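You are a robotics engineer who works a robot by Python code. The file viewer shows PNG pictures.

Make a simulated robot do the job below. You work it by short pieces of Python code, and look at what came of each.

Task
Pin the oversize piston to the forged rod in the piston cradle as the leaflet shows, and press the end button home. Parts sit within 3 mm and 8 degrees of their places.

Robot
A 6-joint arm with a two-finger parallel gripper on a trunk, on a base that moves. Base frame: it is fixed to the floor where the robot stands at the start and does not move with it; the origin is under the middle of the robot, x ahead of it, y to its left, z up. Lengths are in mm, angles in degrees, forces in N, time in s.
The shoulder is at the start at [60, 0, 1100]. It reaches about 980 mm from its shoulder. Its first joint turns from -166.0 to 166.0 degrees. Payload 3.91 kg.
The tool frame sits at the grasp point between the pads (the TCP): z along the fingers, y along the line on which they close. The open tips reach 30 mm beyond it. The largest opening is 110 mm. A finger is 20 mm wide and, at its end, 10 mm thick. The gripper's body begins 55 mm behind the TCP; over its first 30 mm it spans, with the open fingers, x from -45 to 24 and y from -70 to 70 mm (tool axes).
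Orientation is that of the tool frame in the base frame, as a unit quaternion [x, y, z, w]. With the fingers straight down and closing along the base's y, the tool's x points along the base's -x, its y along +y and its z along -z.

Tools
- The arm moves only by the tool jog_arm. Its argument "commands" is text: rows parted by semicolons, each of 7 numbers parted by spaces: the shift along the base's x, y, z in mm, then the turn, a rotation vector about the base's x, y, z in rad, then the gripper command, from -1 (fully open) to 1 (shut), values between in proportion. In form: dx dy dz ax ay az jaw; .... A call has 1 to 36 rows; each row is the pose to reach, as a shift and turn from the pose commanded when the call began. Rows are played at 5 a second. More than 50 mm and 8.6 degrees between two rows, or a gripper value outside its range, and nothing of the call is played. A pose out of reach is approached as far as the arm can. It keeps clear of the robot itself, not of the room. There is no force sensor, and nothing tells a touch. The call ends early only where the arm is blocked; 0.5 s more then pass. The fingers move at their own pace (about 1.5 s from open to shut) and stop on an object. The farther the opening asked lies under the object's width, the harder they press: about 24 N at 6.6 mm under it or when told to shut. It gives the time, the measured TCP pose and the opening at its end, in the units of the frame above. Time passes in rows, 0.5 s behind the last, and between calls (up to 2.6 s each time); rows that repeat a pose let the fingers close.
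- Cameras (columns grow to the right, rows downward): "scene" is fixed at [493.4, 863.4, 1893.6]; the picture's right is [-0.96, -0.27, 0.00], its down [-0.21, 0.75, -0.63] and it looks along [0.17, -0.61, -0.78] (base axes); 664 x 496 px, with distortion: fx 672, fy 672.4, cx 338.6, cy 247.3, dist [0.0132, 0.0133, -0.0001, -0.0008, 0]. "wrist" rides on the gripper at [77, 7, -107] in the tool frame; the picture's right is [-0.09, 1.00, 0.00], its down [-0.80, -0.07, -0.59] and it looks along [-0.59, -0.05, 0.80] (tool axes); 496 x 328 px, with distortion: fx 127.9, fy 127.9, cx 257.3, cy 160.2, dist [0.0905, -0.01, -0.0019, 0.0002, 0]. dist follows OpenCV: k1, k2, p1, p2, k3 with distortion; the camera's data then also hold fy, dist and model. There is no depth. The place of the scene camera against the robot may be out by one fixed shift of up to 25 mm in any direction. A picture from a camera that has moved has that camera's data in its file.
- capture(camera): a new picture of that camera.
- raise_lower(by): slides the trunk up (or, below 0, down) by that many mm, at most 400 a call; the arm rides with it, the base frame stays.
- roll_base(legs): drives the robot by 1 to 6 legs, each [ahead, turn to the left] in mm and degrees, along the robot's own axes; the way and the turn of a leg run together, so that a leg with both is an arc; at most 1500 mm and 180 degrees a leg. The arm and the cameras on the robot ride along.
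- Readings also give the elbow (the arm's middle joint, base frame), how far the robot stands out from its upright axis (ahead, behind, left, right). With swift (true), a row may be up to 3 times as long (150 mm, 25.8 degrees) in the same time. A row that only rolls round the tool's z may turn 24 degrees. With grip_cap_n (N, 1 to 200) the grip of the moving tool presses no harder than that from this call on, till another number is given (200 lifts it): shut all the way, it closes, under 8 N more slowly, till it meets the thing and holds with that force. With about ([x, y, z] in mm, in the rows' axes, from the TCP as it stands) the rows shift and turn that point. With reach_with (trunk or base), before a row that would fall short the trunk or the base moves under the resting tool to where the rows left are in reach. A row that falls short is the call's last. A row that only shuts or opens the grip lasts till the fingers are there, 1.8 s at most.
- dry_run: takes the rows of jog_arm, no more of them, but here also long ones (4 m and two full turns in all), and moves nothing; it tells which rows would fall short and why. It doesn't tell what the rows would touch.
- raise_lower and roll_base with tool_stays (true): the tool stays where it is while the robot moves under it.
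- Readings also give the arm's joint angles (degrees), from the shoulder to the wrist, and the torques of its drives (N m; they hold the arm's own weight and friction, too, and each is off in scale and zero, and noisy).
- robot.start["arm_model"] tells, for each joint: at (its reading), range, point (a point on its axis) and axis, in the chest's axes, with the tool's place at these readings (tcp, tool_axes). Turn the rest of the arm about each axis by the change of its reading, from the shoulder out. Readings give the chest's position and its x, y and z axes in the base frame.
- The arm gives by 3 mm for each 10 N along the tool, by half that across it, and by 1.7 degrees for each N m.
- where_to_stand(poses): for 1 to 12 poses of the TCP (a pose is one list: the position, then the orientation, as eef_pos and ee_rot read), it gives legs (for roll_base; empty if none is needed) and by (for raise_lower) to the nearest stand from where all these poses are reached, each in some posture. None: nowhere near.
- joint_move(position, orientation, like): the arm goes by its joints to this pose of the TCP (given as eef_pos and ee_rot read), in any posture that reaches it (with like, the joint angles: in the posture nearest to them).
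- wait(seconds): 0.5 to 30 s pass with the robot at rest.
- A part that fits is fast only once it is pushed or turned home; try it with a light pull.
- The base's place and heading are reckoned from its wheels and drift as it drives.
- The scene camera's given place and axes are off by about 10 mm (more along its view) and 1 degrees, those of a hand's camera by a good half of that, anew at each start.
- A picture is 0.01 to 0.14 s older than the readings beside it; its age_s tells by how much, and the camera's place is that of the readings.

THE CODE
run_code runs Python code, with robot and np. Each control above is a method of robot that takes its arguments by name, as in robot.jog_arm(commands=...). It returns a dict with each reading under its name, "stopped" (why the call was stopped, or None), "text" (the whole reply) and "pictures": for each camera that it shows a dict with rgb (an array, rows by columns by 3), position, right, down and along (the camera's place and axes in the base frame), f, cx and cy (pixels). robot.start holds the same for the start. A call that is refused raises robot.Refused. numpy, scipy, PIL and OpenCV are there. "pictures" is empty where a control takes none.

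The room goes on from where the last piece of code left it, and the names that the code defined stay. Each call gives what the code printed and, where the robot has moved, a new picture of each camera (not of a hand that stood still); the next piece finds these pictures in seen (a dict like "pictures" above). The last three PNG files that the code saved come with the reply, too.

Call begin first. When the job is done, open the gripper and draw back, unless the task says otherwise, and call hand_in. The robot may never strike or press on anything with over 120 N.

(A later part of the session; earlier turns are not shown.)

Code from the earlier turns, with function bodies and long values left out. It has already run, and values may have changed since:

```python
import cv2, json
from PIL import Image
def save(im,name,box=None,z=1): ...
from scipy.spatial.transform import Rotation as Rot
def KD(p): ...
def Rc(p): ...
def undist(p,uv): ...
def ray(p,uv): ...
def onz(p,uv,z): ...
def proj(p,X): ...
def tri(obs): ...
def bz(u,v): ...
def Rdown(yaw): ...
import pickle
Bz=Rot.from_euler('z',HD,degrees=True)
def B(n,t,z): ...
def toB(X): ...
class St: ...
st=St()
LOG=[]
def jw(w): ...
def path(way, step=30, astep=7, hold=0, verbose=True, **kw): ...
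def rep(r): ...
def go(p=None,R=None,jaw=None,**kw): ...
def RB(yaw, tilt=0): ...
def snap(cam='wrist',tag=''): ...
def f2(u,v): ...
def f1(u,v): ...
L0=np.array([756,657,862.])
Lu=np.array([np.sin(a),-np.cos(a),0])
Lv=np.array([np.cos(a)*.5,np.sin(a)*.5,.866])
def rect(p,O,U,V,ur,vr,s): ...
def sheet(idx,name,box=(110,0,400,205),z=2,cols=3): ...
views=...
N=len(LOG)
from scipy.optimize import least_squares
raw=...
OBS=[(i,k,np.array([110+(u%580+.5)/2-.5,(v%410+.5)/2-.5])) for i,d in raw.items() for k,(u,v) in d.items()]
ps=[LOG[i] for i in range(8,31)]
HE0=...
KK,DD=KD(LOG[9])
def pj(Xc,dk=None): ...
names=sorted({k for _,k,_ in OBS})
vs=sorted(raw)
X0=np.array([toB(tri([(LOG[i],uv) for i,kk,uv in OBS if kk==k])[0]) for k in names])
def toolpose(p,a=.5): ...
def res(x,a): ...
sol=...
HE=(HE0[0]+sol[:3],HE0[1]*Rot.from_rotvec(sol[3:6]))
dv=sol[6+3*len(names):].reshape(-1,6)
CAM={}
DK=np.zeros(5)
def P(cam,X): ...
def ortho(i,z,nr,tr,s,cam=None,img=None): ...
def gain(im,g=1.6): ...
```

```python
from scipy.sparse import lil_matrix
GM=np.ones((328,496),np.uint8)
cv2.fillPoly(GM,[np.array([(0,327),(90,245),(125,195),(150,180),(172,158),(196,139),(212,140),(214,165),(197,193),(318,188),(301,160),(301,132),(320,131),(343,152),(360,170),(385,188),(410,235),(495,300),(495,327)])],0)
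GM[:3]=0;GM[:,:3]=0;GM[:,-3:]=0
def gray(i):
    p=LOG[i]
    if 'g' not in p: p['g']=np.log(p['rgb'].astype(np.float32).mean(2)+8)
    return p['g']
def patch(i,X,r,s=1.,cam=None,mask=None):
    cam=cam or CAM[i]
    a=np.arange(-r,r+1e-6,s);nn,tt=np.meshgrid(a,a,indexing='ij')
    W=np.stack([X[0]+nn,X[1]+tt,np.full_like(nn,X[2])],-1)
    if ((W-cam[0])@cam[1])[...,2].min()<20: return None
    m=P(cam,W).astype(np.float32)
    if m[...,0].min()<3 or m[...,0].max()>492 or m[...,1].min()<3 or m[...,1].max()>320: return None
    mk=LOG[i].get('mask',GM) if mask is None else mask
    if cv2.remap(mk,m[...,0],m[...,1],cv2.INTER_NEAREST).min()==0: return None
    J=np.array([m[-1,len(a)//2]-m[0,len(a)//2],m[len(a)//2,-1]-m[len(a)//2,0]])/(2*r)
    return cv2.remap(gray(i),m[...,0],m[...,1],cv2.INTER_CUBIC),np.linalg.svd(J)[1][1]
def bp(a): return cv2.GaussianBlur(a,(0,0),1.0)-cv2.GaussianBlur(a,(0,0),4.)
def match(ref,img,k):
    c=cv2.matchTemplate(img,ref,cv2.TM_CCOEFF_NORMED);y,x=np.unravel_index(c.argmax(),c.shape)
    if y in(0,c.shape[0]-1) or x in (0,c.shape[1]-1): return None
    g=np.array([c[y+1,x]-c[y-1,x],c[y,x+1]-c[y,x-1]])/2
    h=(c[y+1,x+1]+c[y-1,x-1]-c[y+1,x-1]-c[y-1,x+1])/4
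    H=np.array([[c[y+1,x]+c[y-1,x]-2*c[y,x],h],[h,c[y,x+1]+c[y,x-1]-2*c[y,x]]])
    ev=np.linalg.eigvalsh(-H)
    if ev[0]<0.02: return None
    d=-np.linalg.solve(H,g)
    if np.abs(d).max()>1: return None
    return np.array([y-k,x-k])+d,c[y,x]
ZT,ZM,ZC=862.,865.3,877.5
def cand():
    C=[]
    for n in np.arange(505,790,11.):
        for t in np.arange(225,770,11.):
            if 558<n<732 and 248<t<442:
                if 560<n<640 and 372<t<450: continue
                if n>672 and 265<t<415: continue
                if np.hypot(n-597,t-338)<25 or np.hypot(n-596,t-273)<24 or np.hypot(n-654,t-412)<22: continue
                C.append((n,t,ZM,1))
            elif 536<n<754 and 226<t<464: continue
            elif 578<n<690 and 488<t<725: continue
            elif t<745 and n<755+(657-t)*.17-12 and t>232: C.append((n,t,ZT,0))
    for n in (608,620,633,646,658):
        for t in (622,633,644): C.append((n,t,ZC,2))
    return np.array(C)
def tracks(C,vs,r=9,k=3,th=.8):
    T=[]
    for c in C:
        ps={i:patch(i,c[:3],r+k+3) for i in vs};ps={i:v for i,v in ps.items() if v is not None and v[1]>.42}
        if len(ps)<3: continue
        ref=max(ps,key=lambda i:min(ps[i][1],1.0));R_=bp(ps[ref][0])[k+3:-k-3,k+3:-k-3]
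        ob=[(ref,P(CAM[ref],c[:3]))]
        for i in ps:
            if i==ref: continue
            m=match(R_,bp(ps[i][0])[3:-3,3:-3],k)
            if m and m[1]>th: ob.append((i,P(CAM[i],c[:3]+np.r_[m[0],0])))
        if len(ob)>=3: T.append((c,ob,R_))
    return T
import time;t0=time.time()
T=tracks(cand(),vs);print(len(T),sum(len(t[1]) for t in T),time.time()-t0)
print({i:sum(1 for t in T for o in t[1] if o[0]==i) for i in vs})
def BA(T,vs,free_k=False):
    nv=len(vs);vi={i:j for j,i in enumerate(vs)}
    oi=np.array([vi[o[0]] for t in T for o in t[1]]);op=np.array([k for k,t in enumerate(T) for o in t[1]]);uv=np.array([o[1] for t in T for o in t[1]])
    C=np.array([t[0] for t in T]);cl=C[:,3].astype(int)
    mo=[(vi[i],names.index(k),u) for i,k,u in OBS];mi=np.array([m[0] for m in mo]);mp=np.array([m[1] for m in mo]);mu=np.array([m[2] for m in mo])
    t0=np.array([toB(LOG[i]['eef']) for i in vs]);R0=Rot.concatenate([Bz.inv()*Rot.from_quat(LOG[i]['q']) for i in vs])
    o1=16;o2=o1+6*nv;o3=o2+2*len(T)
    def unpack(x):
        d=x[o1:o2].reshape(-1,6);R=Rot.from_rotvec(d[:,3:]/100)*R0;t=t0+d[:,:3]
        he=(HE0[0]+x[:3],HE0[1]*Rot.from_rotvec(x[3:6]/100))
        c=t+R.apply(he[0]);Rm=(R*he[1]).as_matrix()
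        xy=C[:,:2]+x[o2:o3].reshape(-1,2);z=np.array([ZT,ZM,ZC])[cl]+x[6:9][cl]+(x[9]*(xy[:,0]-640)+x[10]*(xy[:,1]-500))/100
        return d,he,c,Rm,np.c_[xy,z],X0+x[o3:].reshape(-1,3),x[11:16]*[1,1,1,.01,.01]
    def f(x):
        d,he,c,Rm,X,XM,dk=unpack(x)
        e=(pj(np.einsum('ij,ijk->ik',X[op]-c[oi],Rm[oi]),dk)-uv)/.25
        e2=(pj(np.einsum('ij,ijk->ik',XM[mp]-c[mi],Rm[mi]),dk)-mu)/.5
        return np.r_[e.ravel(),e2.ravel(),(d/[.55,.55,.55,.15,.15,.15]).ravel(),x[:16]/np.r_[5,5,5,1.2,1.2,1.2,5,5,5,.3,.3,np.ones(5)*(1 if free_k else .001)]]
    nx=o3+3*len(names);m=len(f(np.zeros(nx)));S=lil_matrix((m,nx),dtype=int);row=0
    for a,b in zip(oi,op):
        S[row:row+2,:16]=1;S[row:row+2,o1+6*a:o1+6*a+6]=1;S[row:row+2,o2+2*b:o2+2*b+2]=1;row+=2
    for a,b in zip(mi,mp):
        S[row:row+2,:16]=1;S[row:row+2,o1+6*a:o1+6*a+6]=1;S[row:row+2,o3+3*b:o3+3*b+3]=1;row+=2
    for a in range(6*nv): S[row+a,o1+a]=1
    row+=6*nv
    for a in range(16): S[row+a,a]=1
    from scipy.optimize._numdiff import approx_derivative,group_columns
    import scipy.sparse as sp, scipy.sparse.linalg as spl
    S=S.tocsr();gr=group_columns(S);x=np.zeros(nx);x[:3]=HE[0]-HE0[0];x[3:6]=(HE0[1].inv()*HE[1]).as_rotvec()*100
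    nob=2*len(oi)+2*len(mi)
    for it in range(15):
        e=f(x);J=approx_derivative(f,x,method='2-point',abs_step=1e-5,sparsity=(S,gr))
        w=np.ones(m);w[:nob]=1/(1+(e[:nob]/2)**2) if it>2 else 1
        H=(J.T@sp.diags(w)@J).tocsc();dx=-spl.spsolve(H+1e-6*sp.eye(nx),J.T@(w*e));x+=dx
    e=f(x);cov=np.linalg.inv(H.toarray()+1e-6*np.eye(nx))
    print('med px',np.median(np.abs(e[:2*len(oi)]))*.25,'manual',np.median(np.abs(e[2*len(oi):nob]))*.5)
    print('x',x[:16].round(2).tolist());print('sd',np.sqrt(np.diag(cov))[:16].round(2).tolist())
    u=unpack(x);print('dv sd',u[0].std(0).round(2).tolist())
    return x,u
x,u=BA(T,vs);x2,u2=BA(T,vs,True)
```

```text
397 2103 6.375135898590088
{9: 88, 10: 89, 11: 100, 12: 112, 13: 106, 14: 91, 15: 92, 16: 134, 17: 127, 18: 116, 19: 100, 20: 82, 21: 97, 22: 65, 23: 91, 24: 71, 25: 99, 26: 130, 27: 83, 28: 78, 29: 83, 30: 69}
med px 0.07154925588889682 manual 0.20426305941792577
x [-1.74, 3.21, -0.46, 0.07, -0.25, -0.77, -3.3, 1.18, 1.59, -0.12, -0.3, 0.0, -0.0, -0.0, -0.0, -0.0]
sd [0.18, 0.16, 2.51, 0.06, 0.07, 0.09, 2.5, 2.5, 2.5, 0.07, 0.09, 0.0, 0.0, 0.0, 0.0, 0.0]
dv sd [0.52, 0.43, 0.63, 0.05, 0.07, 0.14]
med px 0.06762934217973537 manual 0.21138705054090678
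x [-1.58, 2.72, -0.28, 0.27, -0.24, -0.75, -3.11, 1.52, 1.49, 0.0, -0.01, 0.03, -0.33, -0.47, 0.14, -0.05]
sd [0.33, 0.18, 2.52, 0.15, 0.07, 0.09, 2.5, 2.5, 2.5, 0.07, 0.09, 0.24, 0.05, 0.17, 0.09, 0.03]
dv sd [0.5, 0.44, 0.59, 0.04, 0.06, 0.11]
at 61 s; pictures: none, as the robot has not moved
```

```python
def apply_BA(x,u,vs):
    global HE,DK,ZT,ZM,ZC
    HE=u[1];DK=u[6]
    for j,i in enumerate(vs): CAM[i]=(u[2][j],u[3][j])
apply_BA(x2,u2,vs)
FI=[]
for w in (110,80,50,25,0):
    go(jaw=jw(w),hold=4,verbose=False);p=snap(tag='finger');FI.append(p['i']);print(p['i'],p['w'],toB(p['eef']-st.p))
def toolcam(): return (HE[0],HE[1].as_matrix())
ims=[]
for i in FI:
    im=cv2.resize(gain(LOG[i]['rgb'],2)[120:205,160:350],None,fx=8,fy=8,interpolation=cv2.INTER_CUBIC);w=LOG[i]['w']/2
    for sy in(-1,1):
        for X in [(10,sy*w,30),(-10,sy*w,30),(10,sy*(w+10),30),(10,sy*w,0),(-10,sy*w,0)]:
            q=(P(toolcam(),X)-[160,120]+.5)*8-.5;cv2.circle(im,tuple(np.round(q).astype(int)),3,(255,255,0),-1)
    ims.append(im)
Image.fromarray(np.vstack(ims[:2])).save('a.png');Image.fromarray(np.vstack([i[:,300:1300] for i in ims[2:]])).save('b.png')
```

```text
31 110.2 [ 4.  -1.1  3.3]
32 80.0 [ 4.2 -1.   3. ]
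33 50.0 [ 4.  -1.2  3.1]
34 25.1 [ 4.1 -1.1  3.9]
35 0.1 [ 4.3 -1.2  3.6]
at 69 s; pictures: scene, wrist, a.png
```

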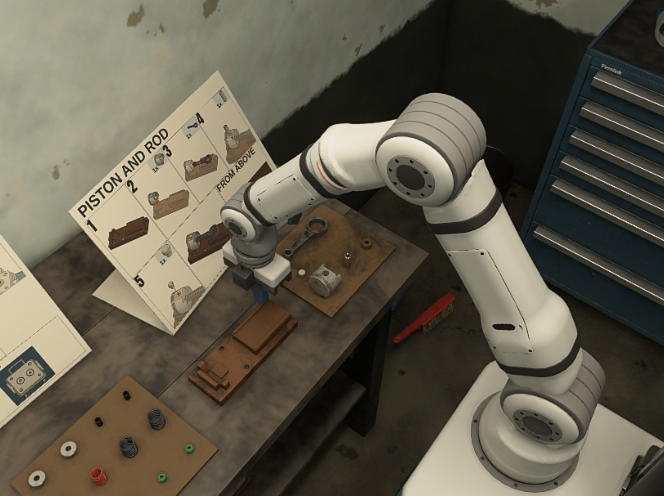

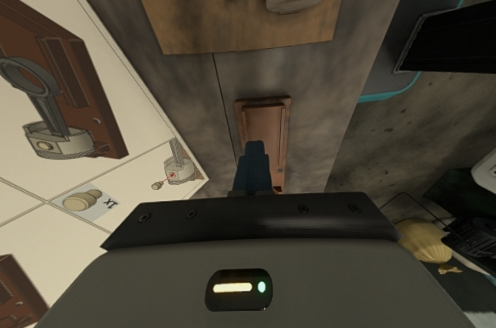

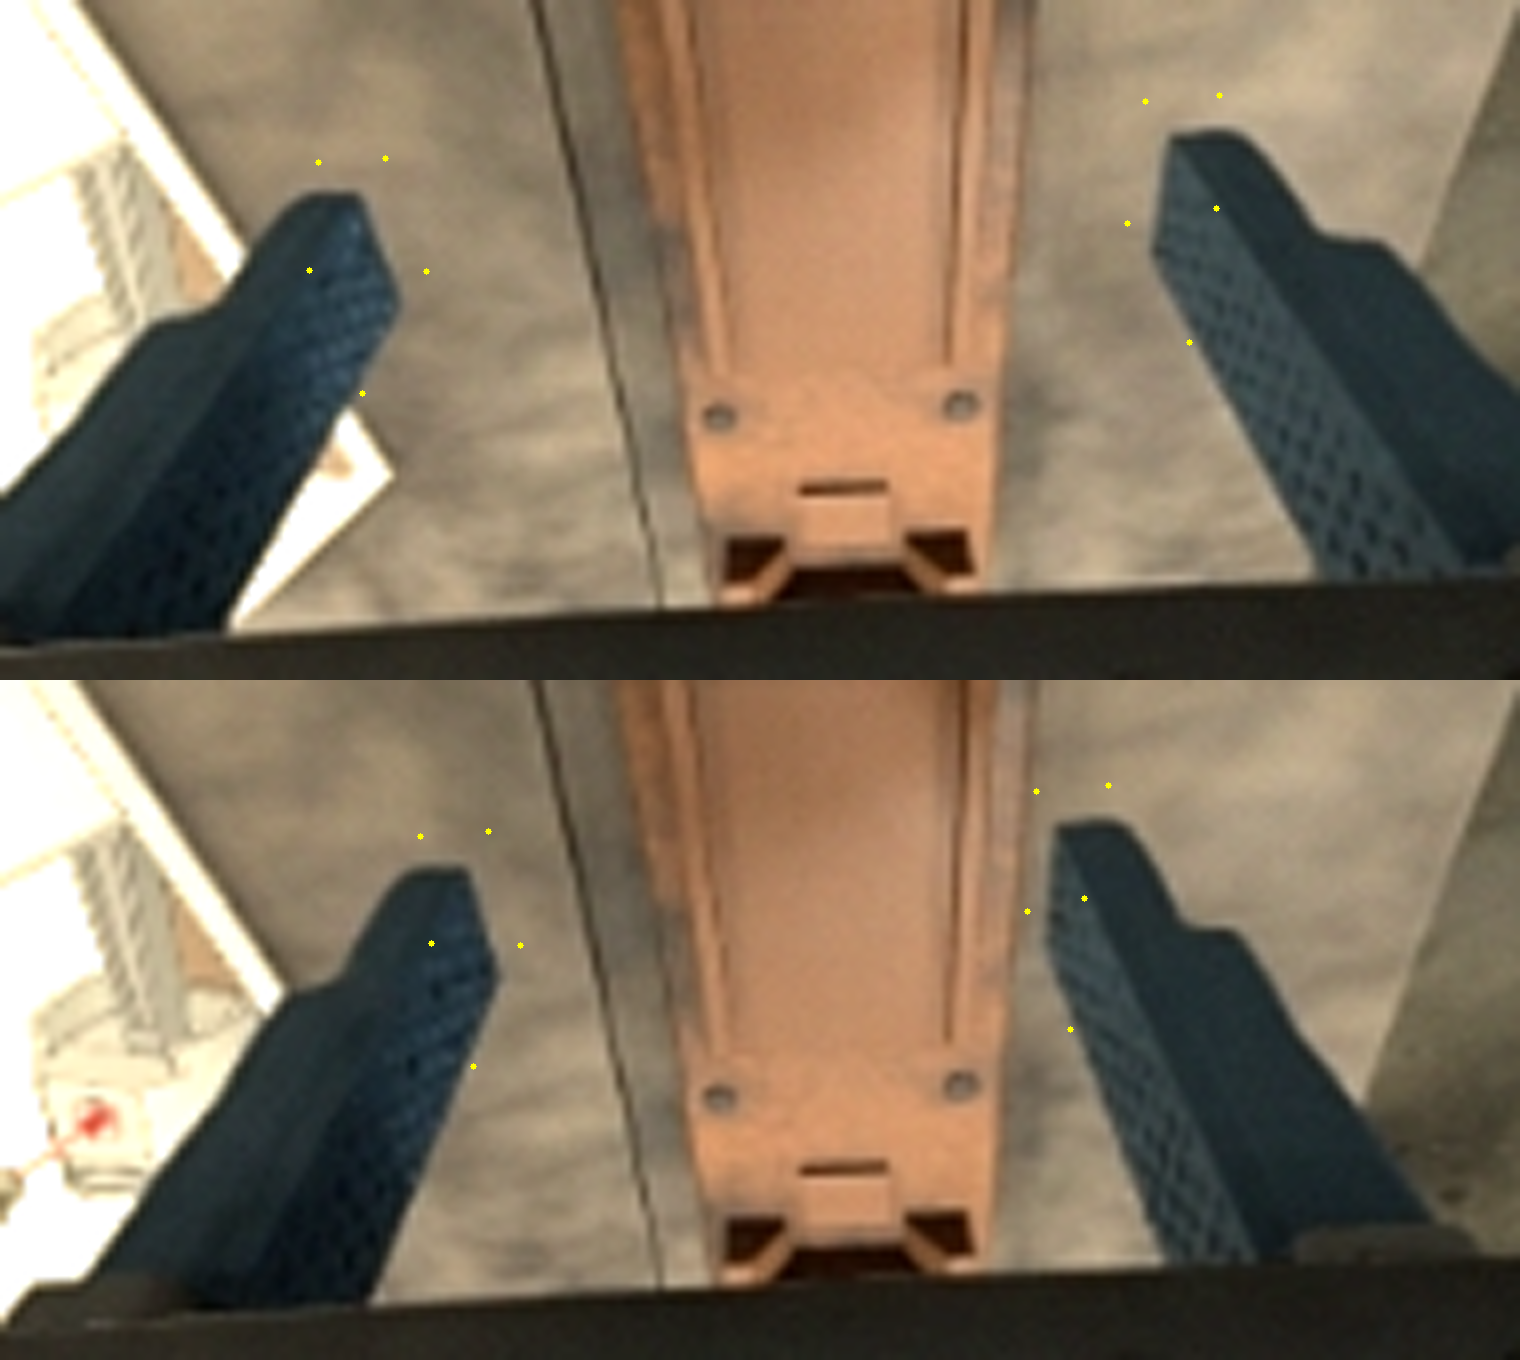

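```python
def backp(cam,uv):
    uv=np.array(uv,float);x=(uv-[257.3,160.2])/127.9*.9
    for _ in range(30):
        e=pj(np.r_[x,1.],DK)-uv;J=np.array([(pj(np.r_[x+d,1.],DK)-pj(np.r_[x,1.],DK))/1e-5 for d in np.eye(2)*1e-5]).T;x=x-np.linalg.solve(J,e)
    d=cam[1]@np.r_[x,1.];return cam[0],d/np.linalg.norm(d)
def triB(rs):
    A=np.zeros((3,3));b=np.zeros(3)
    for o,d in rs: M=np.eye(3)-np.outer(d,d);A+=M;b+=M@o
    X=np.linalg.solve(A,b);return X,[round(float(np.linalg.norm(np.cross(X-o,d))),2) for o,d in rs]
z8=lambda u,v:(160+(u+.5)/8-.5,120+(v%680+.5)/8-.5)
for pts in ([(-55.1,(360,194)),(55.1,(1170,137)),(-40,(469,869)),(40,(1057,827))],[(-55.1,(401,302)),(55.1,(1152,253)),(-40,(499,977)),(40,(1047,944))]):
    rs=[]
    for y,uv in pts:
        o,d=backp(toolcam(),z8(*uv));rs.append((o-[0,y,0],d))
    print(triB(rs))
print(HE[0])
def camread(p):
    R=Bz.inv()*Rot.from_quat(p['q']);return (toB(p['eef'])+R.apply(HE[0]),(R*HE[1]).as_matrix())
for i in range(0,9): CAM[i]=camread(LOG[i])
def rectB(i,O,U,V,ur,vr,s):
    uu,vv=np.meshgrid(np.arange(ur[0],ur[1],1/s),np.arange(vr[0],vr[1],1/s));X=O+uu[...,None]*U+vv[...,None]*V
    m=P(CAM[i],X).astype(np.float32);return cv2.remap(LOG[i]['rgb'],m[...,0],m[...,1],cv2.INTER_CUBIC)
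Image.fromarray(np.vstack([np.hstack([rectB(i,L0,Lu,-Lv,(200,430),(-150,10),2.5) for i in r_]) for r_ in [(1,6,7),(8,11,19)]])).save('a.png')
Image.fromarray(np.hstack([i[:,450:1150] for i in ims[2:4]])).save('b.png')
```

```text
(array([10.3,  0.3, 18.3]), [0.2, 0.25, 0.06, 0.31])
(array([-7.8,  0.2, 17.9]), [0.32, 0.22, 0.28, 0.49])
[  76.1    9.6 -107.4]
at 69 s; pictures: a.png, b.png
```

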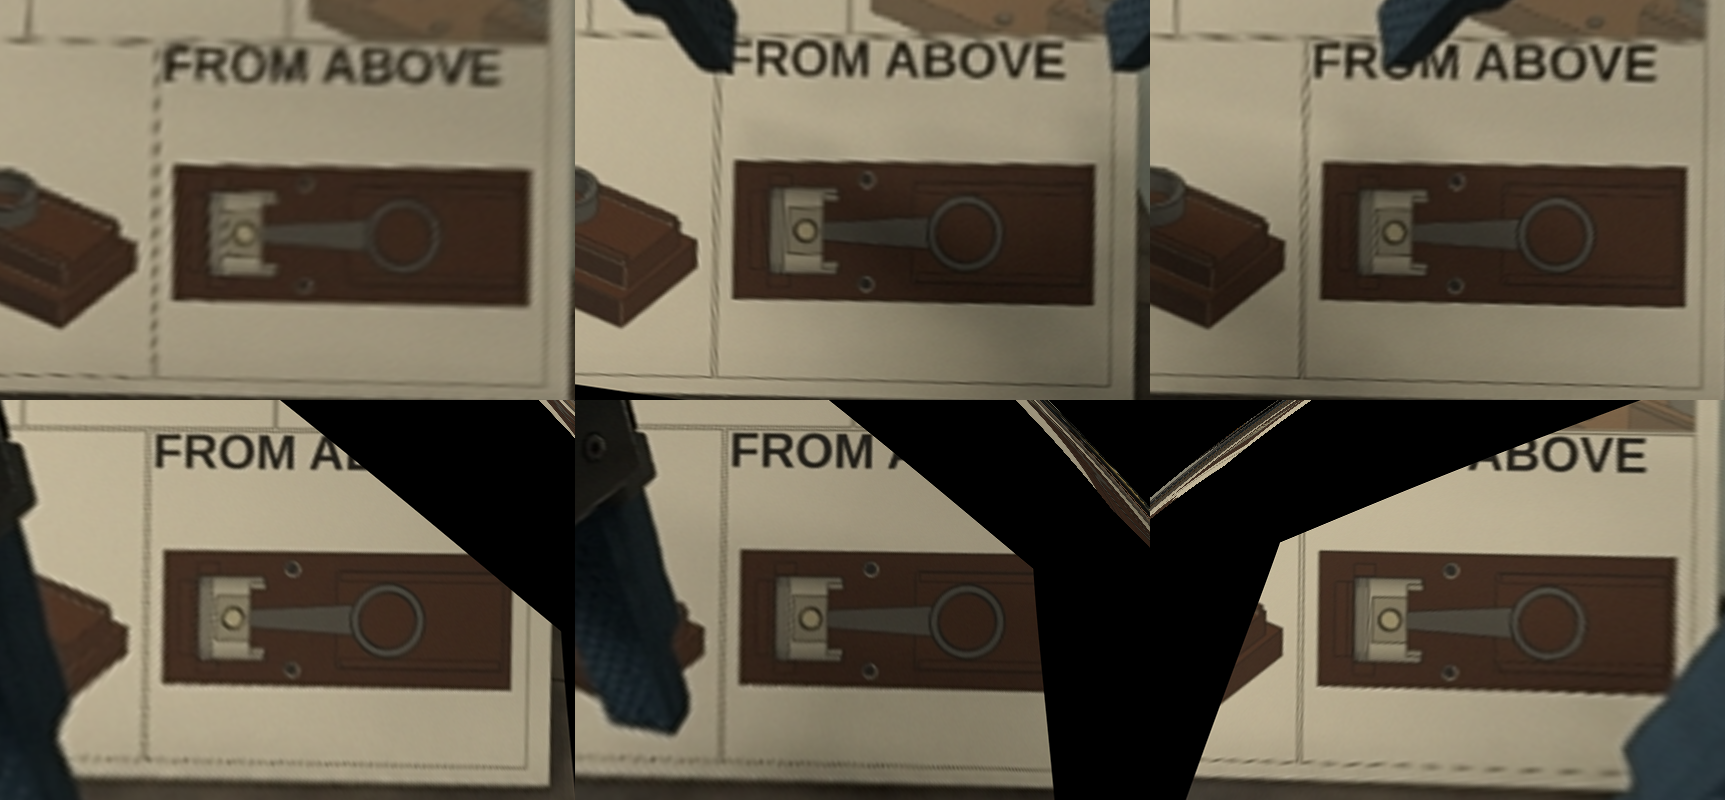

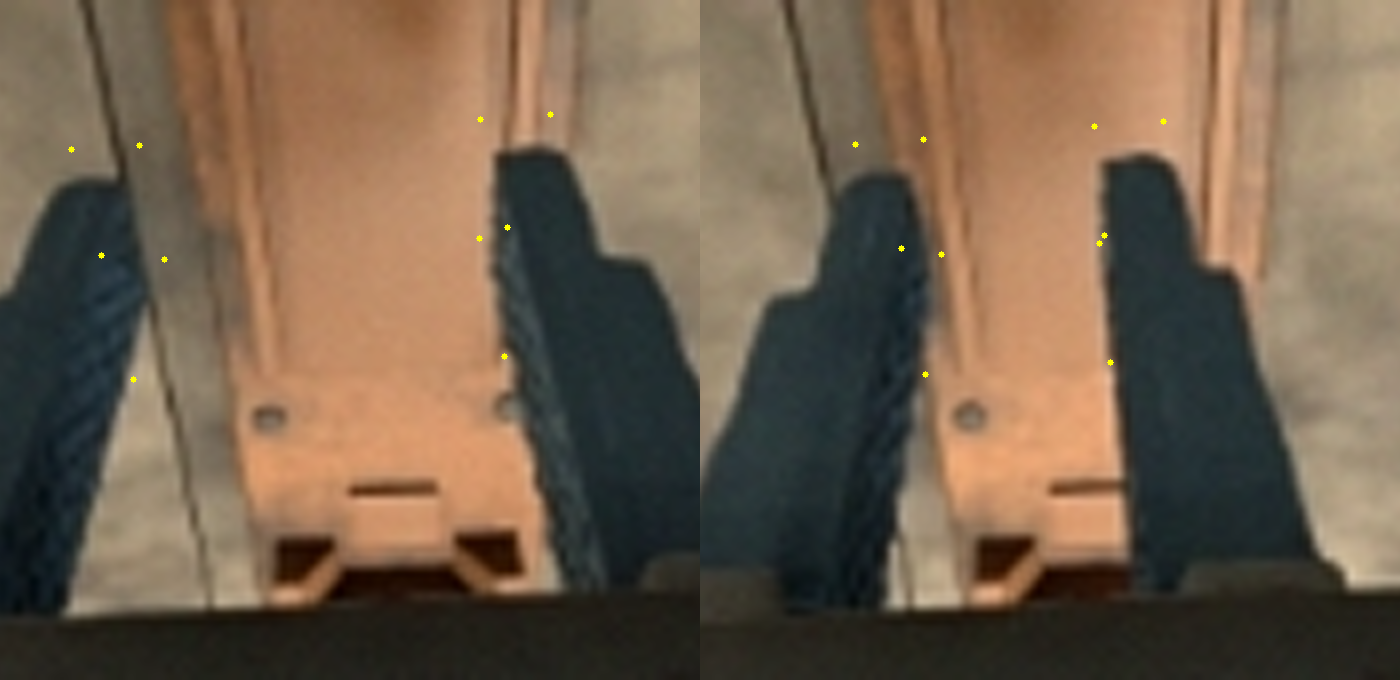

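```python
LV=[1,2,3,6,7,8,9,10,11,16,17,18,19,20,21,22,28,29,30]
def lpatch(i,u,v,r,s=.7):
    a=np.arange(-r,r+1)*s;uu,vv=np.meshgrid(a,a,indexing='ij');W=L0+(u+uu)[...,None]*Lu+(v+vv)[...,None]*Lv
    Xc=(W-CAM[i][0])@CAM[i][1]
    if Xc[...,2].min()<20 or (np.hypot(Xc[...,0],Xc[...,1])/Xc[...,2]).max()>1.9: return None
    m=P(CAM[i],W).astype(np.float32)
    if m[...,0].min()<3 or m[...,0].max()>492 or m[...,1].min()<3 or m[...,1].max()>320: return None
    if cv2.remap(GM,m[...,0],m[...,1],cv2.INTER_NEAREST).min()==0: return None
    return cv2.remap(gray(i),m[...,0],m[...,1],cv2.INTER_CUBIC)
TL=[]
for u_ in np.arange(20,400,18.):
    for v_ in np.arange(20,170,18.):
        rf=lpatch(7,u_,v_,14)
        if rf is None or bp(rf).std()<.04: continue
        ob=[(7,P(CAM[7],L0+u_*Lu+v_*Lv))]
        for i in LV:
            if i==7: continue
            q=lpatch(i,u_,v_,28)
            if q is None: continue
            m=match(bp(rf)[3:-3,3:-3],bp(q)[3:-3,3:-3],14)
            if m and m[1]>.8: ob.append((i,P(CAM[i],L0+(u_+m[0][0]*.7)*Lu+(v_+m[0][1]*.7)*Lv)))
        if len(ob)>=4: TL.append((L0+u_*Lu+v_*Lv,ob))
print(len(TL),{i:sum(1 for t in TL for o in t[1] if o[0]==i) for i in LV})
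fr=[1,2,3,6,7,8]
def fl(x):
    out=[];cams={}
    for i in LV:
        c,Rm=CAM[i];R=Bz.inv()*Rot.from_quat(LOG[i]['q']);c=c+R.apply([0,0,x[0]])
        if i in fr:
            d=x[1+6*fr.index(i):7+6*fr.index(i)];c=c+d[:3];Rm=Rot.from_rotvec(d[3:]/100).as_matrix()@Rm
        cams[i]=(c,Rm)
    for k,(X,ob) in enumerate(TL):
        X=X+x[37+3*k:40+3*k];out+=[(P(cams[i],X)-uv)/.3 for i,uv in ob]
    return np.r_[np.ravel(out),(x[1:37].reshape(-1,6)/[.6,.6,.6,.15,.15,.15]).ravel()]
so=least_squares(fl,np.zeros(37+3*len(TL)),loss='soft_l1',max_nfev=15)
print(so.x[0],np.sqrt(np.linalg.inv(so.jac.T@so.jac)[0,0]),np.median(np.abs(so.fun))*.3,so.x[1:37].reshape(-1,6))
```

```text
51 {1: 45, 2: 13, 3: 21, 6: 38, 7: 51, 8: 12, 9: 9, 10: 11, 11: 11, 16: 14, 17: 5, 18: 8, 19: 14, 20: 12, 21: 15, 22: 6, 28: 7, 29: 8, 30: 12}
5.912854042681871 1.290795024613081 0.2057699764958727 [[-1.9  0.2  2.   0.5 -0.5 -0.1]
 [-0.9 -1.6  2.2 -0.6 -1.1  0. ]
 [-0.1  0.4  1.1 -0.3 -0.5  0.1]
 [-1.2 -3.4  1.3  0.3 -0.5 -0. ]
 [-0.9 -0.6  1.6  0.4 -0.6  0.1]
 [-0.4 -0.8  0.5 -0.7 -0.  -0.1]]
at 69 s; pictures: none, as the robot has not moved
```

```python
TIP=18.5
XM=dict(zip(names,u2[5]));print(XM)
ZT,ZM,ZC=np.array([ZT,ZM,ZC])+x2[6:9];print(ZT,ZM,ZC)
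def virt(i,X,half,size=500,up=(0,0,1),cam=None,g=1.6):
    # undistorted pinhole view centred on X
    c,Rm=cam or CAM[i];X=np.array(X,float);a=X-c;D=np.linalg.norm(a);a/=D
    rt=np.cross(a,up);rt/=np.linalg.norm(rt);dn=np.cross(a,rt)
    s_=(np.arange(size)-size/2)*2*half/size;uu,vv=np.meshgrid(s_,s_)
    W=X+uu[...,None]*rt+vv[...,None]*dn;m=P((c,Rm),W).astype(np.float32)
    im=gain(cv2.remap(LOG[i]['rgb'],m[...,0],m[...,1],cv2.INTER_CUBIC),g);cv2.putText(im,str(i),(5,25),0,.8,(255,255,0),2)
    def to(Y):
        d=np.asarray(Y,float)-c;return np.stack([d@rt,d@dn],-1)/(d@a)[...,None]*D*size/2/half+size/2
    def fro(uv):
        d=X+((uv[0]-size/2)*rt+(uv[1]-size/2)*dn)*2*half/size-c;return c,d/np.linalg.norm(d)
    return im,to,fro
def grid(ims,name,cols=3):
    ims=list(ims)
    while len(ims)%cols: ims.append(ims[0]*0)
    Image.fromarray(np.vstack([np.hstack(ims[k:k+cols]) for k in range(0,len(ims),cols)])).save(name)
grid([virt(i,(634,678,888),48)[0] for i in (22,24,25,26,27,28)],'a.png')
grid([virt(i,(598,410,895),45,g=1.3)[0] for i in (9,11,15,19,20,25)],'b.png')
```

```text
{'A': array([744.4, 450.2, 867. ]), 'B': array([550.6, 453.5, 865.9]), 'C': array([740.4, 237.2, 866.3]), 'D': array([546.6, 238.1, 862.8]), 'K1': array([596.1, 709.2, 877.7]), 'K2': array([673.9, 707.3, 881. ]), 'S1': array([603.6, 633.3, 879.1]), 'S2': array([663.7, 632.2, 879.2]), 'bore': array([599. , 408.4, 916.3]), 'btn': array([654.6, 412.4, 878.5]), 'pin': array([597.8, 338.1, 899.1]), 'ring': array([596.5, 273. , 876.9]), 'small': array([704.8, 393.6, 882.1])}
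858.8877253503355 866.8186970758823 878.9877461394348
at 69 s; pictures: a.png, b.png
```

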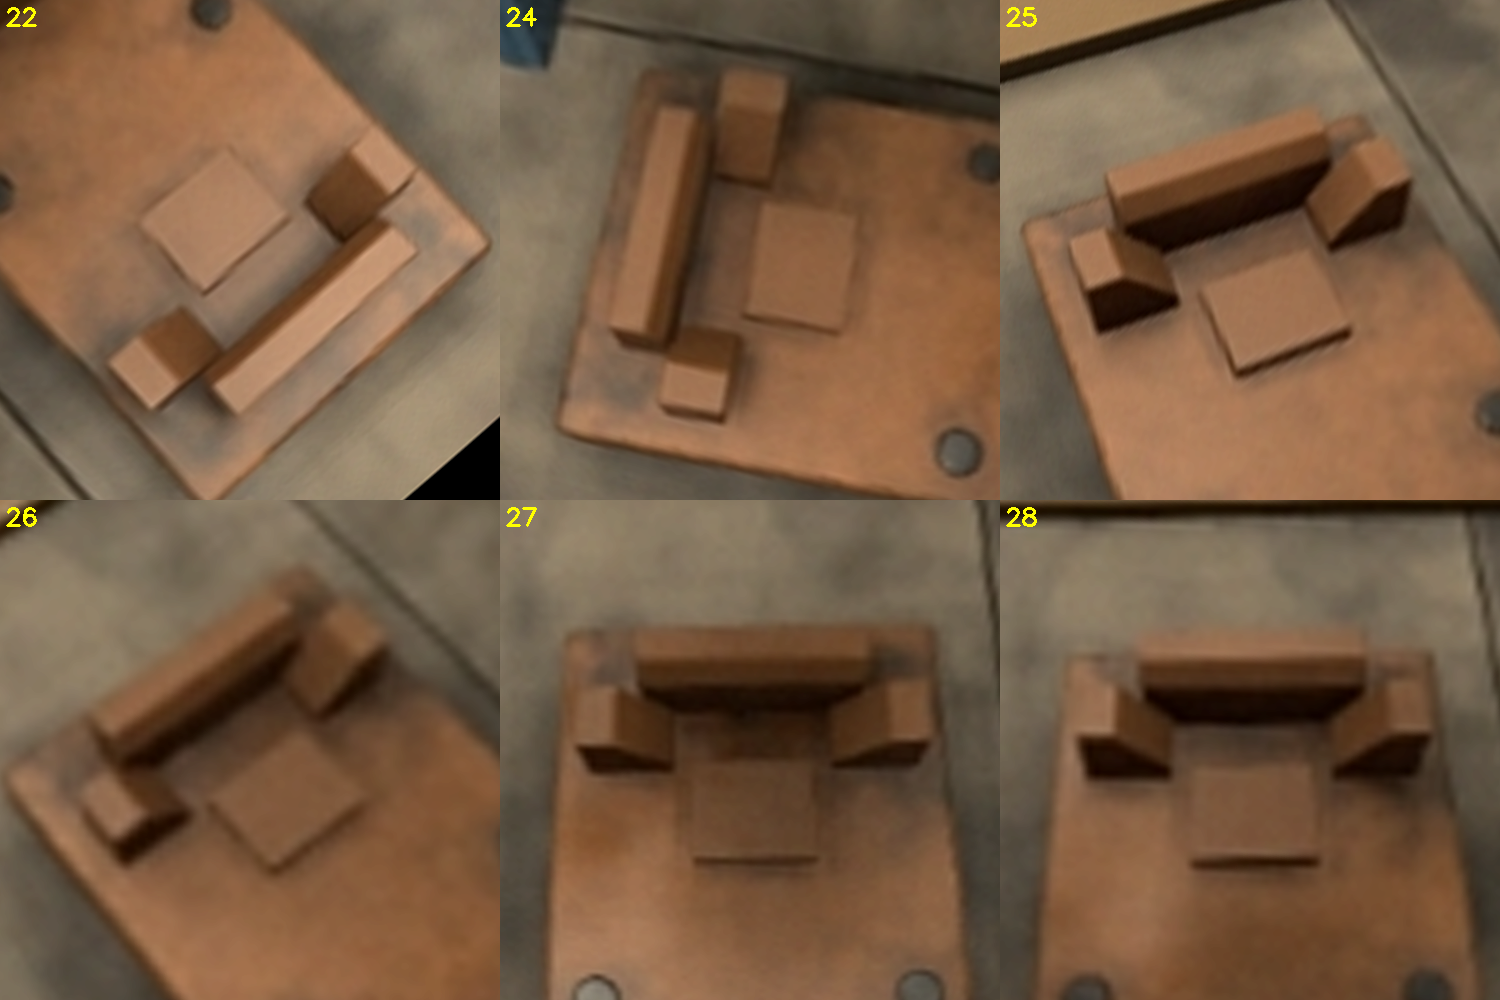

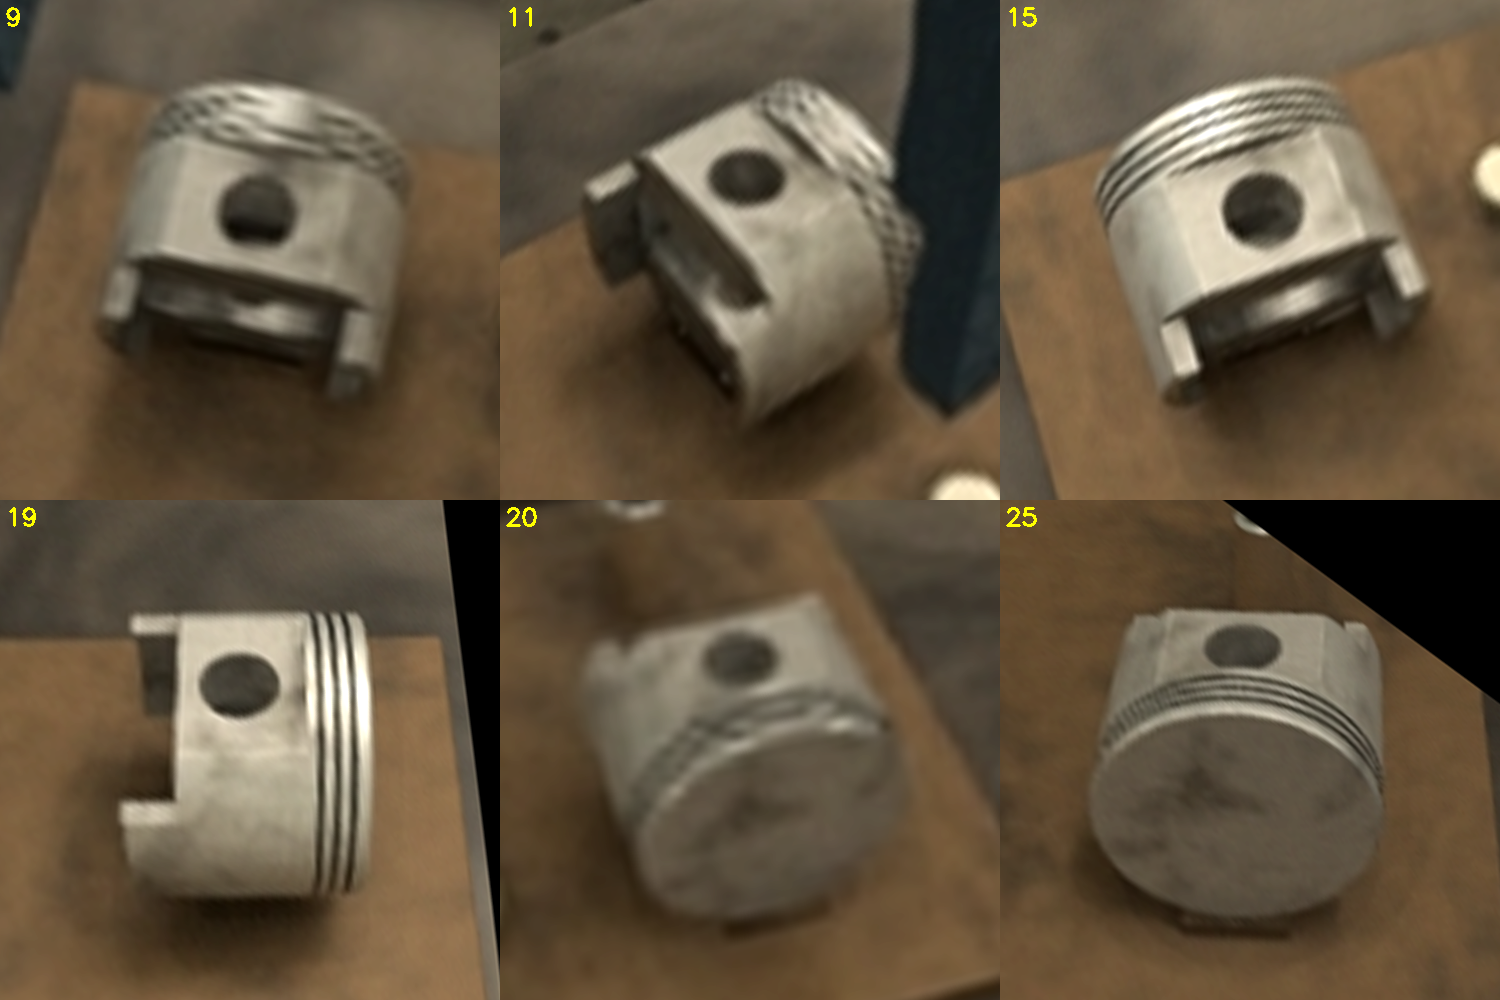

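```python
from scipy.ndimage import map_coordinates
def circ(c,r,ax='z',a0=0,a1=360,n=24):
    a=np.radians(np.linspace(a0,a1,n,endpoint=(a1-a0)<360));z=0*a
    if ax=='z': return np.array(c)+r*np.c_[np.cos(a),np.sin(a),z],np.c_[-np.sin(a),np.cos(a),z]
    return np.array(c)+r*np.c_[np.cos(a),z,np.sin(a)],np.c_[-np.sin(a),z,np.cos(a)]
def seg(a,b,n=8,m=.12):
    a=np.array(a,float);b=np.array(b,float);s_=np.linspace(m,1-m,n)[:,None];return a+(b-a)*s_,np.tile((b-a)/np.linalg.norm(b-a),(n,1))
def lin(i):
    p=LOG[i]
    if 'f3' not in p: p['f3']=[cv2.GaussianBlur(p['rgb'][...,c].astype(np.float32),(0,0),.5) for c in range(3)]
    return p['f3']
def pose_of(q):
    return Rot.from_euler('zyx',[-q.get('yaw',0),q.get('ry',0),q.get('rx',0)],degrees=True),np.array([q['n'],q['t'],q['z']])
def edges_w(model,q,cam):
    R,o=pose_of(q);E=model(q,R.inv().apply(cam[0]-o))
    return np.vstack([e[0] for e in E])@R.as_matrix().T+o,np.vstack([e[1] for e in E])@R.as_matrix().T
def efit(model,q,free,views,rng=(2.5,1.5,1.,1.),th=2.,cams=None,verbose=True,masks=True):
    q=dict(q);cams=cams or CAM
    for rg in rng:
        M=[]
        for i in views:
            X,Tn=edges_w(model,q,cams[i]);uv=P(cams[i],X);d=P(cams[i],X+.05*Tn)-uv;d/=np.linalg.norm(d,axis=1)[:,None]+1e-12;nr=np.c_[-d[:,1],d[:,0]]
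            s_=np.arange(-rg-.1,rg+.11,.1);S=uv[:,None]+nr[:,None]*s_[None,:,None]
            G=0
            for ch in lin(i):
                a=map_coordinates(ch,[S[...,1],S[...,0]],order=3,mode='nearest');G=G+(np.gradient(a,axis=1)*10)**2
            G=np.sqrt(G/3);k=(G*np.exp(-.5*(s_/(1.5*rg))**2)).argmax(1)
            for _ in range(5):
                kk=np.clip(k,1,len(s_)-2);ar=np.arange(len(k));k=np.where(G[ar,kk+1]>G[ar,kk],kk+1,np.where(G[ar,kk-1]>G[ar,kk],kk-1,kk))
            g=G[np.arange(len(k)),k]
            ok=(k>0)&(k<len(s_)-1)&(g>th)&(uv[:,0]>3)&(uv[:,0]<492)&(uv[:,1]>3)&(uv[:,1]<324)&np.isfinite(uv).all(1)
            ui=np.clip(np.nan_to_num(uv).round().astype(int),0,[495,327])
            if masks: ok&=LOG[i].get('mask',GM)[ui[:,1],ui[:,0]]>0
            M.append((i,ok,uv+nr*s_[k][:,None],nr,np.minimum(g/8,1)))
        def f(x):
            qq=dict(q);qq.update(zip(free,x))
            return np.concatenate([(((P(cams[i],edges_w(model,qq,cams[i])[0])-m)*nr).sum(1)*w)[ok] for i,ok,m,nr,w in M]+[(x-x0)*.02])
        x0=np.array([q[k] for k in free],float)
        so=least_squares(f,x0,loss='cauchy',f_scale=.25,diff_step=None);q.update(zip(free,so.x))
    sd=np.sqrt(np.diag(np.linalg.inv(so.jac.T@so.jac)))*.3
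    if verbose: print(' '.join('%s=%.2f(%.2f)'%(k,q[k],s) for k,s in zip(free,sd)),'| n',len(so.fun),'med %.2f'%np.median(np.abs(so.fun)))
    return q
def show(mq,views,half,name,size=500,cams=None,g=1.5,cols=3,at=None):
    ims=[];cams=cams or CAM
    for i in views:
        im,to,_=virt(i,pose_of(mq[0][1])[1] if at is None else at,half,size,cam=cams[i],g=g)
        for (model,q),col in zip(mq,[(0,255,0),(255,0,255),(0,255,255),(255,255,0)]):
            for v in to(edges_w(model,q,cams[i])[0]):
                if np.isfinite(v).all(): cv2.circle(im,tuple(np.round(v).astype(int)),1,col,-1)
        ims.append(im)
    grid(ims,name,cols)
NAN=lambda e,ok:(e[0]+(0 if ok else 1e4*np.array([1.,0,0])),e[1])
def piston(q,c):
    R=q['R'];E=[circ((0,0,q['hf']),q['rb'])]
    d=np.hypot(c[0],c[2]);ph=np.arctan2(c[2],c[0]);al=np.arccos(R/d)
    for s_ in (-1,1):
        x,z=R*np.cos(ph+s_*al),R*np.sin(ph+s_*al)
        if abs(z)<q['hf']: E.append(seg((x,-q['ar']+1,z),(x,q['ac']-12,z)))
        else: E.append(NAN(seg((x,0,z),(x,1,z)),0))
    a=np.degrees(ph);b=np.degrees(al)-8
    E.append(circ((0,q['ac'],0),q['Rc'],'y',a-b,a+b))
    E.append(NAN(circ((0,q['ac'],0),q['Rc'],'y',a+b+16,a+360-b-16),c[1]>q['ac']+25))
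    E.append(seg((-13,-q['ar'],q['hf']),(13,-q['ar'],q['hf'])))
    return E
QP=dict(n=599,t=408.4,z=893.5,yaw=0,rx=0,ry=0,R=26,Rc=26,hf=22.5,rb=6.3,ac=21.5,ar=11)
PV=[9,10,11,12,13,14,15,16,17,18,19,20,25]
QP=efit(piston,QP,['n','t','z','yaw','R','Rc','hf','rb','ac','ar'],PV,rng=(3,3,2,1.5,1,1))
QP=efit(piston,QP,['n','t','z','yaw','rx','ry','R','Rc','hf','rb','ac','ar'],PV,rng=(1,1))
show([(piston,QP)],(9,11,15,19,20,25),45,'a.png',g=1.2)
def rod(q,c):
    L=q['L'];E=[circ((0,0,0),q['ri']),circ((0,0,0),q['ro'],a0=-40,a1=220),circ((0,-L,q['dz']),q['Ri'],n=36),circ((0,-L,q['dz']),q['Ro'],a0=130,a1=410,n=36)]
    return E
QR=dict(n=704.8,t=393.6,z=882.1,yaw=0,L=93,ri=6.3,ro=9.5,Ri=17,Ro=21.5,dz=0)
RV=[9,10,11,12,13,14,15,16,17,18,19]
QR=efit(rod,QR,['n','t','z','yaw','L','ri','ro','Ri','Ro','dz'],RV,rng=(3,2,1.5,1,1))
show([(rod,QR)],(9,11,13,15,16,19),70,'b.png',g=2,at=(704,340,880))
```

```text
n=599.37(0.02) t=408.16(0.03) z=895.88(0.06) yaw=0.36(0.08) R=24.96(0.03) Rc=24.61(0.05) hf=20.92(0.08) rb=6.49(0.02) ac=20.73(0.04) ar=10.20(0.05) | n 943 med 0.10
n=599.37(0.03) t=408.29(0.10) z=895.83(0.07) yaw=1.18(0.13) rx=0.38(0.27) ry=0.01(0.12) R=24.97(0.03) Rc=24.38(0.11) hf=21.01(0.09) rb=6.49(0.02) ac=20.82(0.05) ar=10.21(0.05) | n 939 med 0.11
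n=704.10(0.06) t=393.37(0.05) z=884.49(0.14) yaw=1.08(0.05) L=92.23(0.07) ri=6.81(0.04) ro=6.79(0.04) Ri=16.72(0.04) Ro=21.71(0.04) dz=0.40(0.19) | n 1123 med 0.10
at 69 s; pictures: a.png, b.png
```

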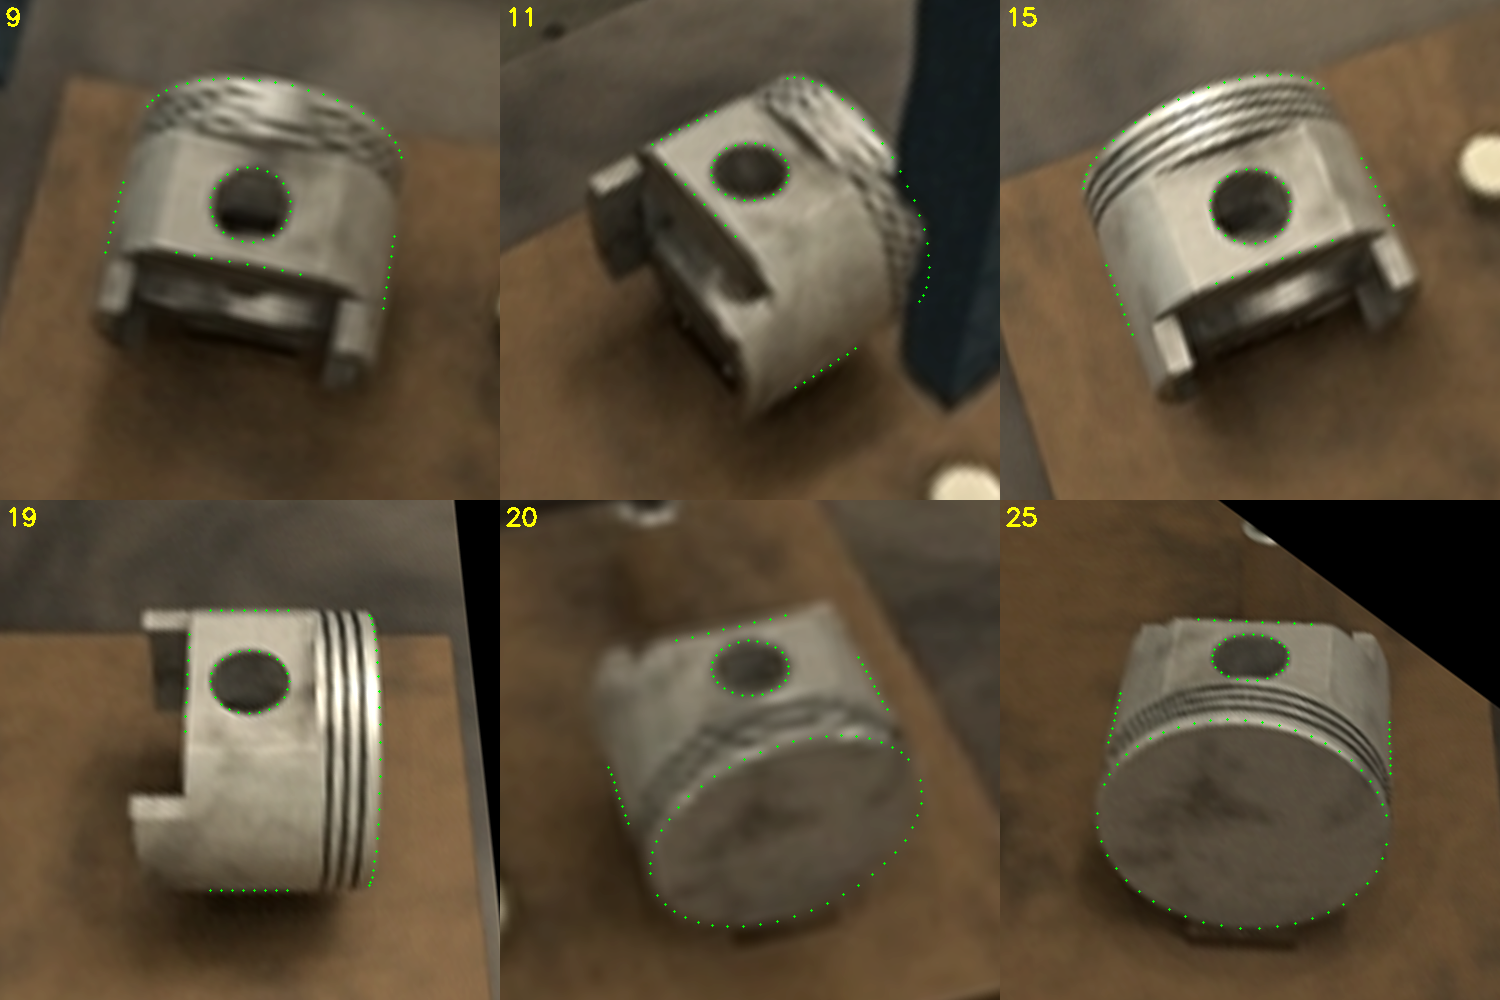

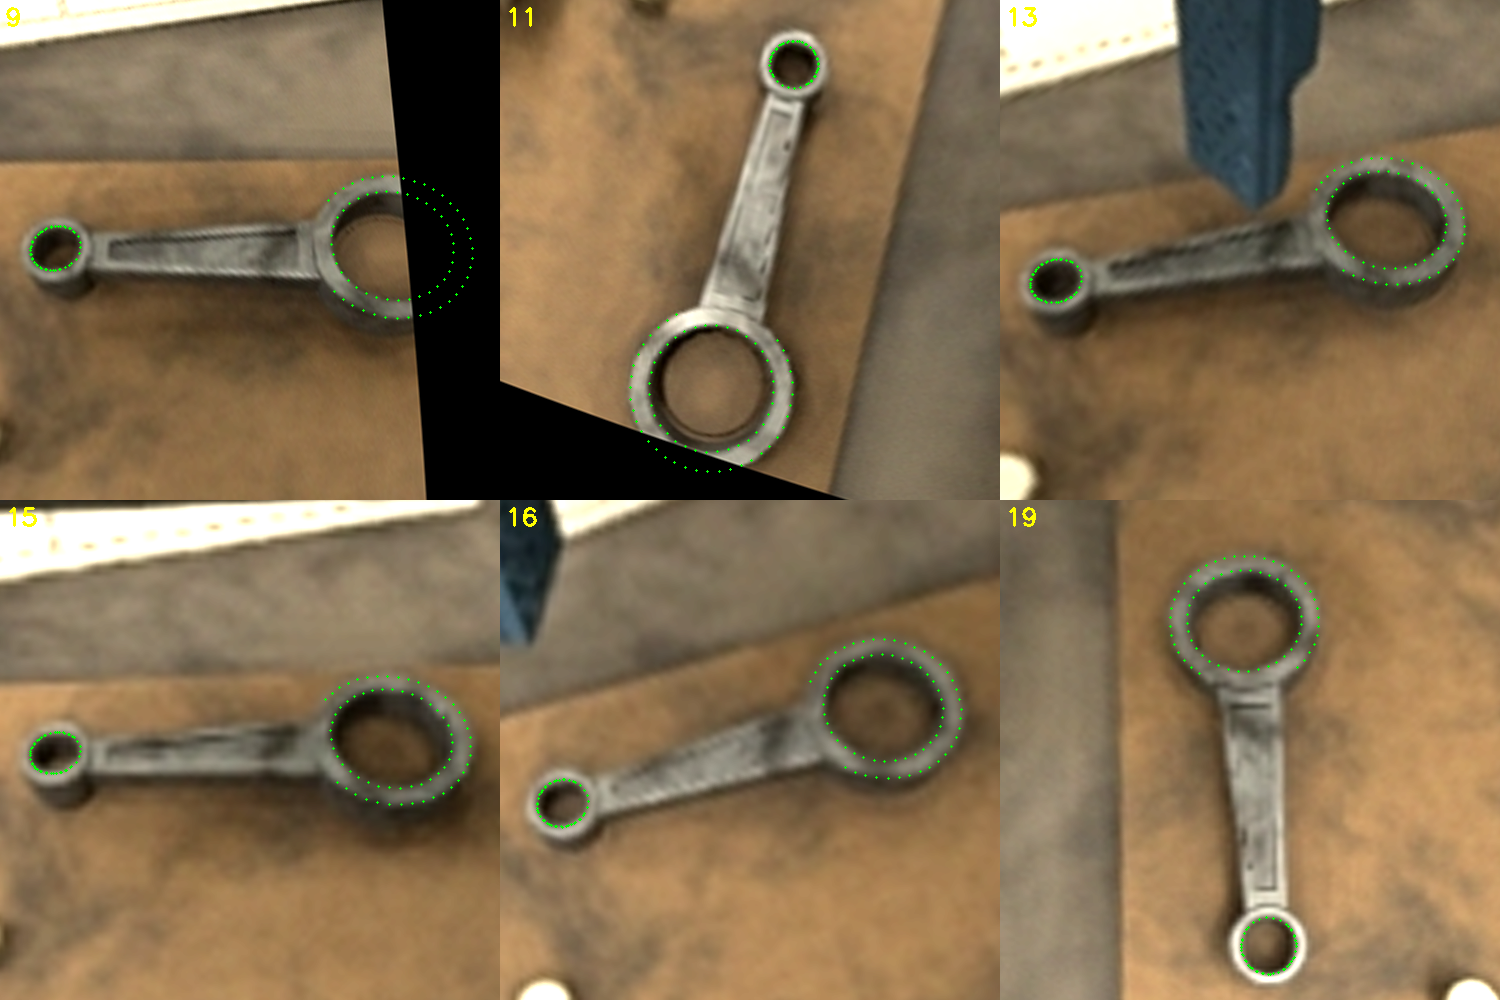

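```python
def rectE(n0,n1,t0,t1,z): return [seg((n0,t0,z),(n1,t0,z)),seg((n0,t1,z),(n1,t1,z)),seg((n0,t0,z),(n0,t1,z)),seg((n1,t0,z),(n1,t1,z))]
def cradle(q,c):
    E=[circ((s_*q['sn'],0,q['sz']),q['sr'],n=16) for s_ in(-1,1)]
    E+=[seg((s_*q['W'],-5,0),(s_*q['W'],35,0)) for s_ in(-1,1)]
    E+=rectE(-q['pw'],q['pw'],q['p0'],q['p1'],q['pz'])
    E+=[seg((s_*q['fw'],q['f1'],q['fz']),(s_*q['fw'],q['f2'],q['fz']),4,.3) for s_ in(-1,1)]
    E+=[seg((-q['fw'],q['f2'],q['fz']),(q['fw'],q['f2'],q['fz'])),seg((-q['fw'],q['f1'],q['fz']),(q['fw'],q['f1'],q['fz']))]
    E+=[NAN(seg((-15,q['f0'],q['fz0']),(15,q['f0'],q['fz0'])),c[1]<q['f0']-15),NAN(seg((-15,q['f0'],0),(15,q['f0'],0)),c[1]<q['f0']-35)]
    for s_ in (-1,1): E+=[seg((s_*q['v1'],q['vt0'],q['vz']),(s_*q['v1'],q['vt1'],q['vz']),4,.25),seg((s_*q['v2'],q['vt0'],q['vz']),(s_*q['v2'],q['vt1'],q['vz']),4,.25),seg((s_*q['v0'],q['vt0'],0),(s_*q['v0'],q['vt1'],0),4,.25),seg((s_*q['v1'],q['vt0'],q['vz']),(s_*q['v2'],q['vt0'],q['vz']),3,.3)]
    return E
# rough corner triangulation from the enlarged views
def tv(X,half,picks):
    return triB([virt(i,X,half)[2]((u%500,v%500)) for i,(u,v) in picks.items()])
CX=(634,678,888)
pk=dict(padA={22:(230,148),24:(838,330),25:(1350,323)},
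 padR={24:(857,215),25:(1350,323),27:(697,857),28:(1193,857)})
print('pad rear far',tv(CX,48,{22:(141,222),24:(857,215),25:(1238,367),27:(695,857),28:(1192,857)}))
print('pad rear near',tv(CX,48,{22:(230,148),24:(838,330),25:(1350,323),27:(817,857),28:(1318,857)}))
print('pad front near',tv(CX,48,{22:(290,215),24:(746,315),25:(1310,248),28:(1310,767)}))
print('fence back near',tv(CX,48,{22:(417,252),24:(612,326),25:(1317,110),27:(868,631),28:(1362,634)}))
print('V top outer rear far',tv(CX,48,{22:(108,362),24:(789,74),25:(1087,286),27:(578,743),28:(1077,735)}))
print('V top inner rear far',tv(CX,48,{22:(138,337),25:(1120,275),27:(614,743),28:(1113,735)}))
print('V foot rear far',tv(CX,48,{22:(181,305),24:(770,186),25:(1178,297),27:(672,768),28:(1170,772)}))
print('fence chamfer low near',tv(CX,48,{25:(1331,158),27:(868,684),28:(1366,687)}))
```

```text
pad rear far (array([631.1, 657.4, 890.4]), [14.79, 11.67, 9.66, 7.93, 8.59])
pad rear near (array([635.9, 657.3, 888.7]), [13.14, 14.59, 8.12, 9.54, 9.77])
pad front near (array([633.6, 675.1, 889.6]), [10.17, 12.51, 10.64, 11.68])
fence back near (array([637.1, 689.7, 917.4]), [20.35, 27.79, 13.66, 16.59, 17.34])
V top outer rear far (array([624.5, 666. , 936.8]), [41.53, 19.81, 27.76, 14.05, 19.71])
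V top inner rear far (array([622.1, 673.3, 907.6]), [37.83, 15.15, 11.06, 12.1])
V foot rear far (array([629.7, 673.2, 896.4]), [21.59, 13.74, 13.75, 10.08, 11.2])
fence chamfer low near (array([657.1, 689.6, 891.2]), [0.22, 0.22, 0.04])
at 69 s; pictures: none, as the robot has not moved
```

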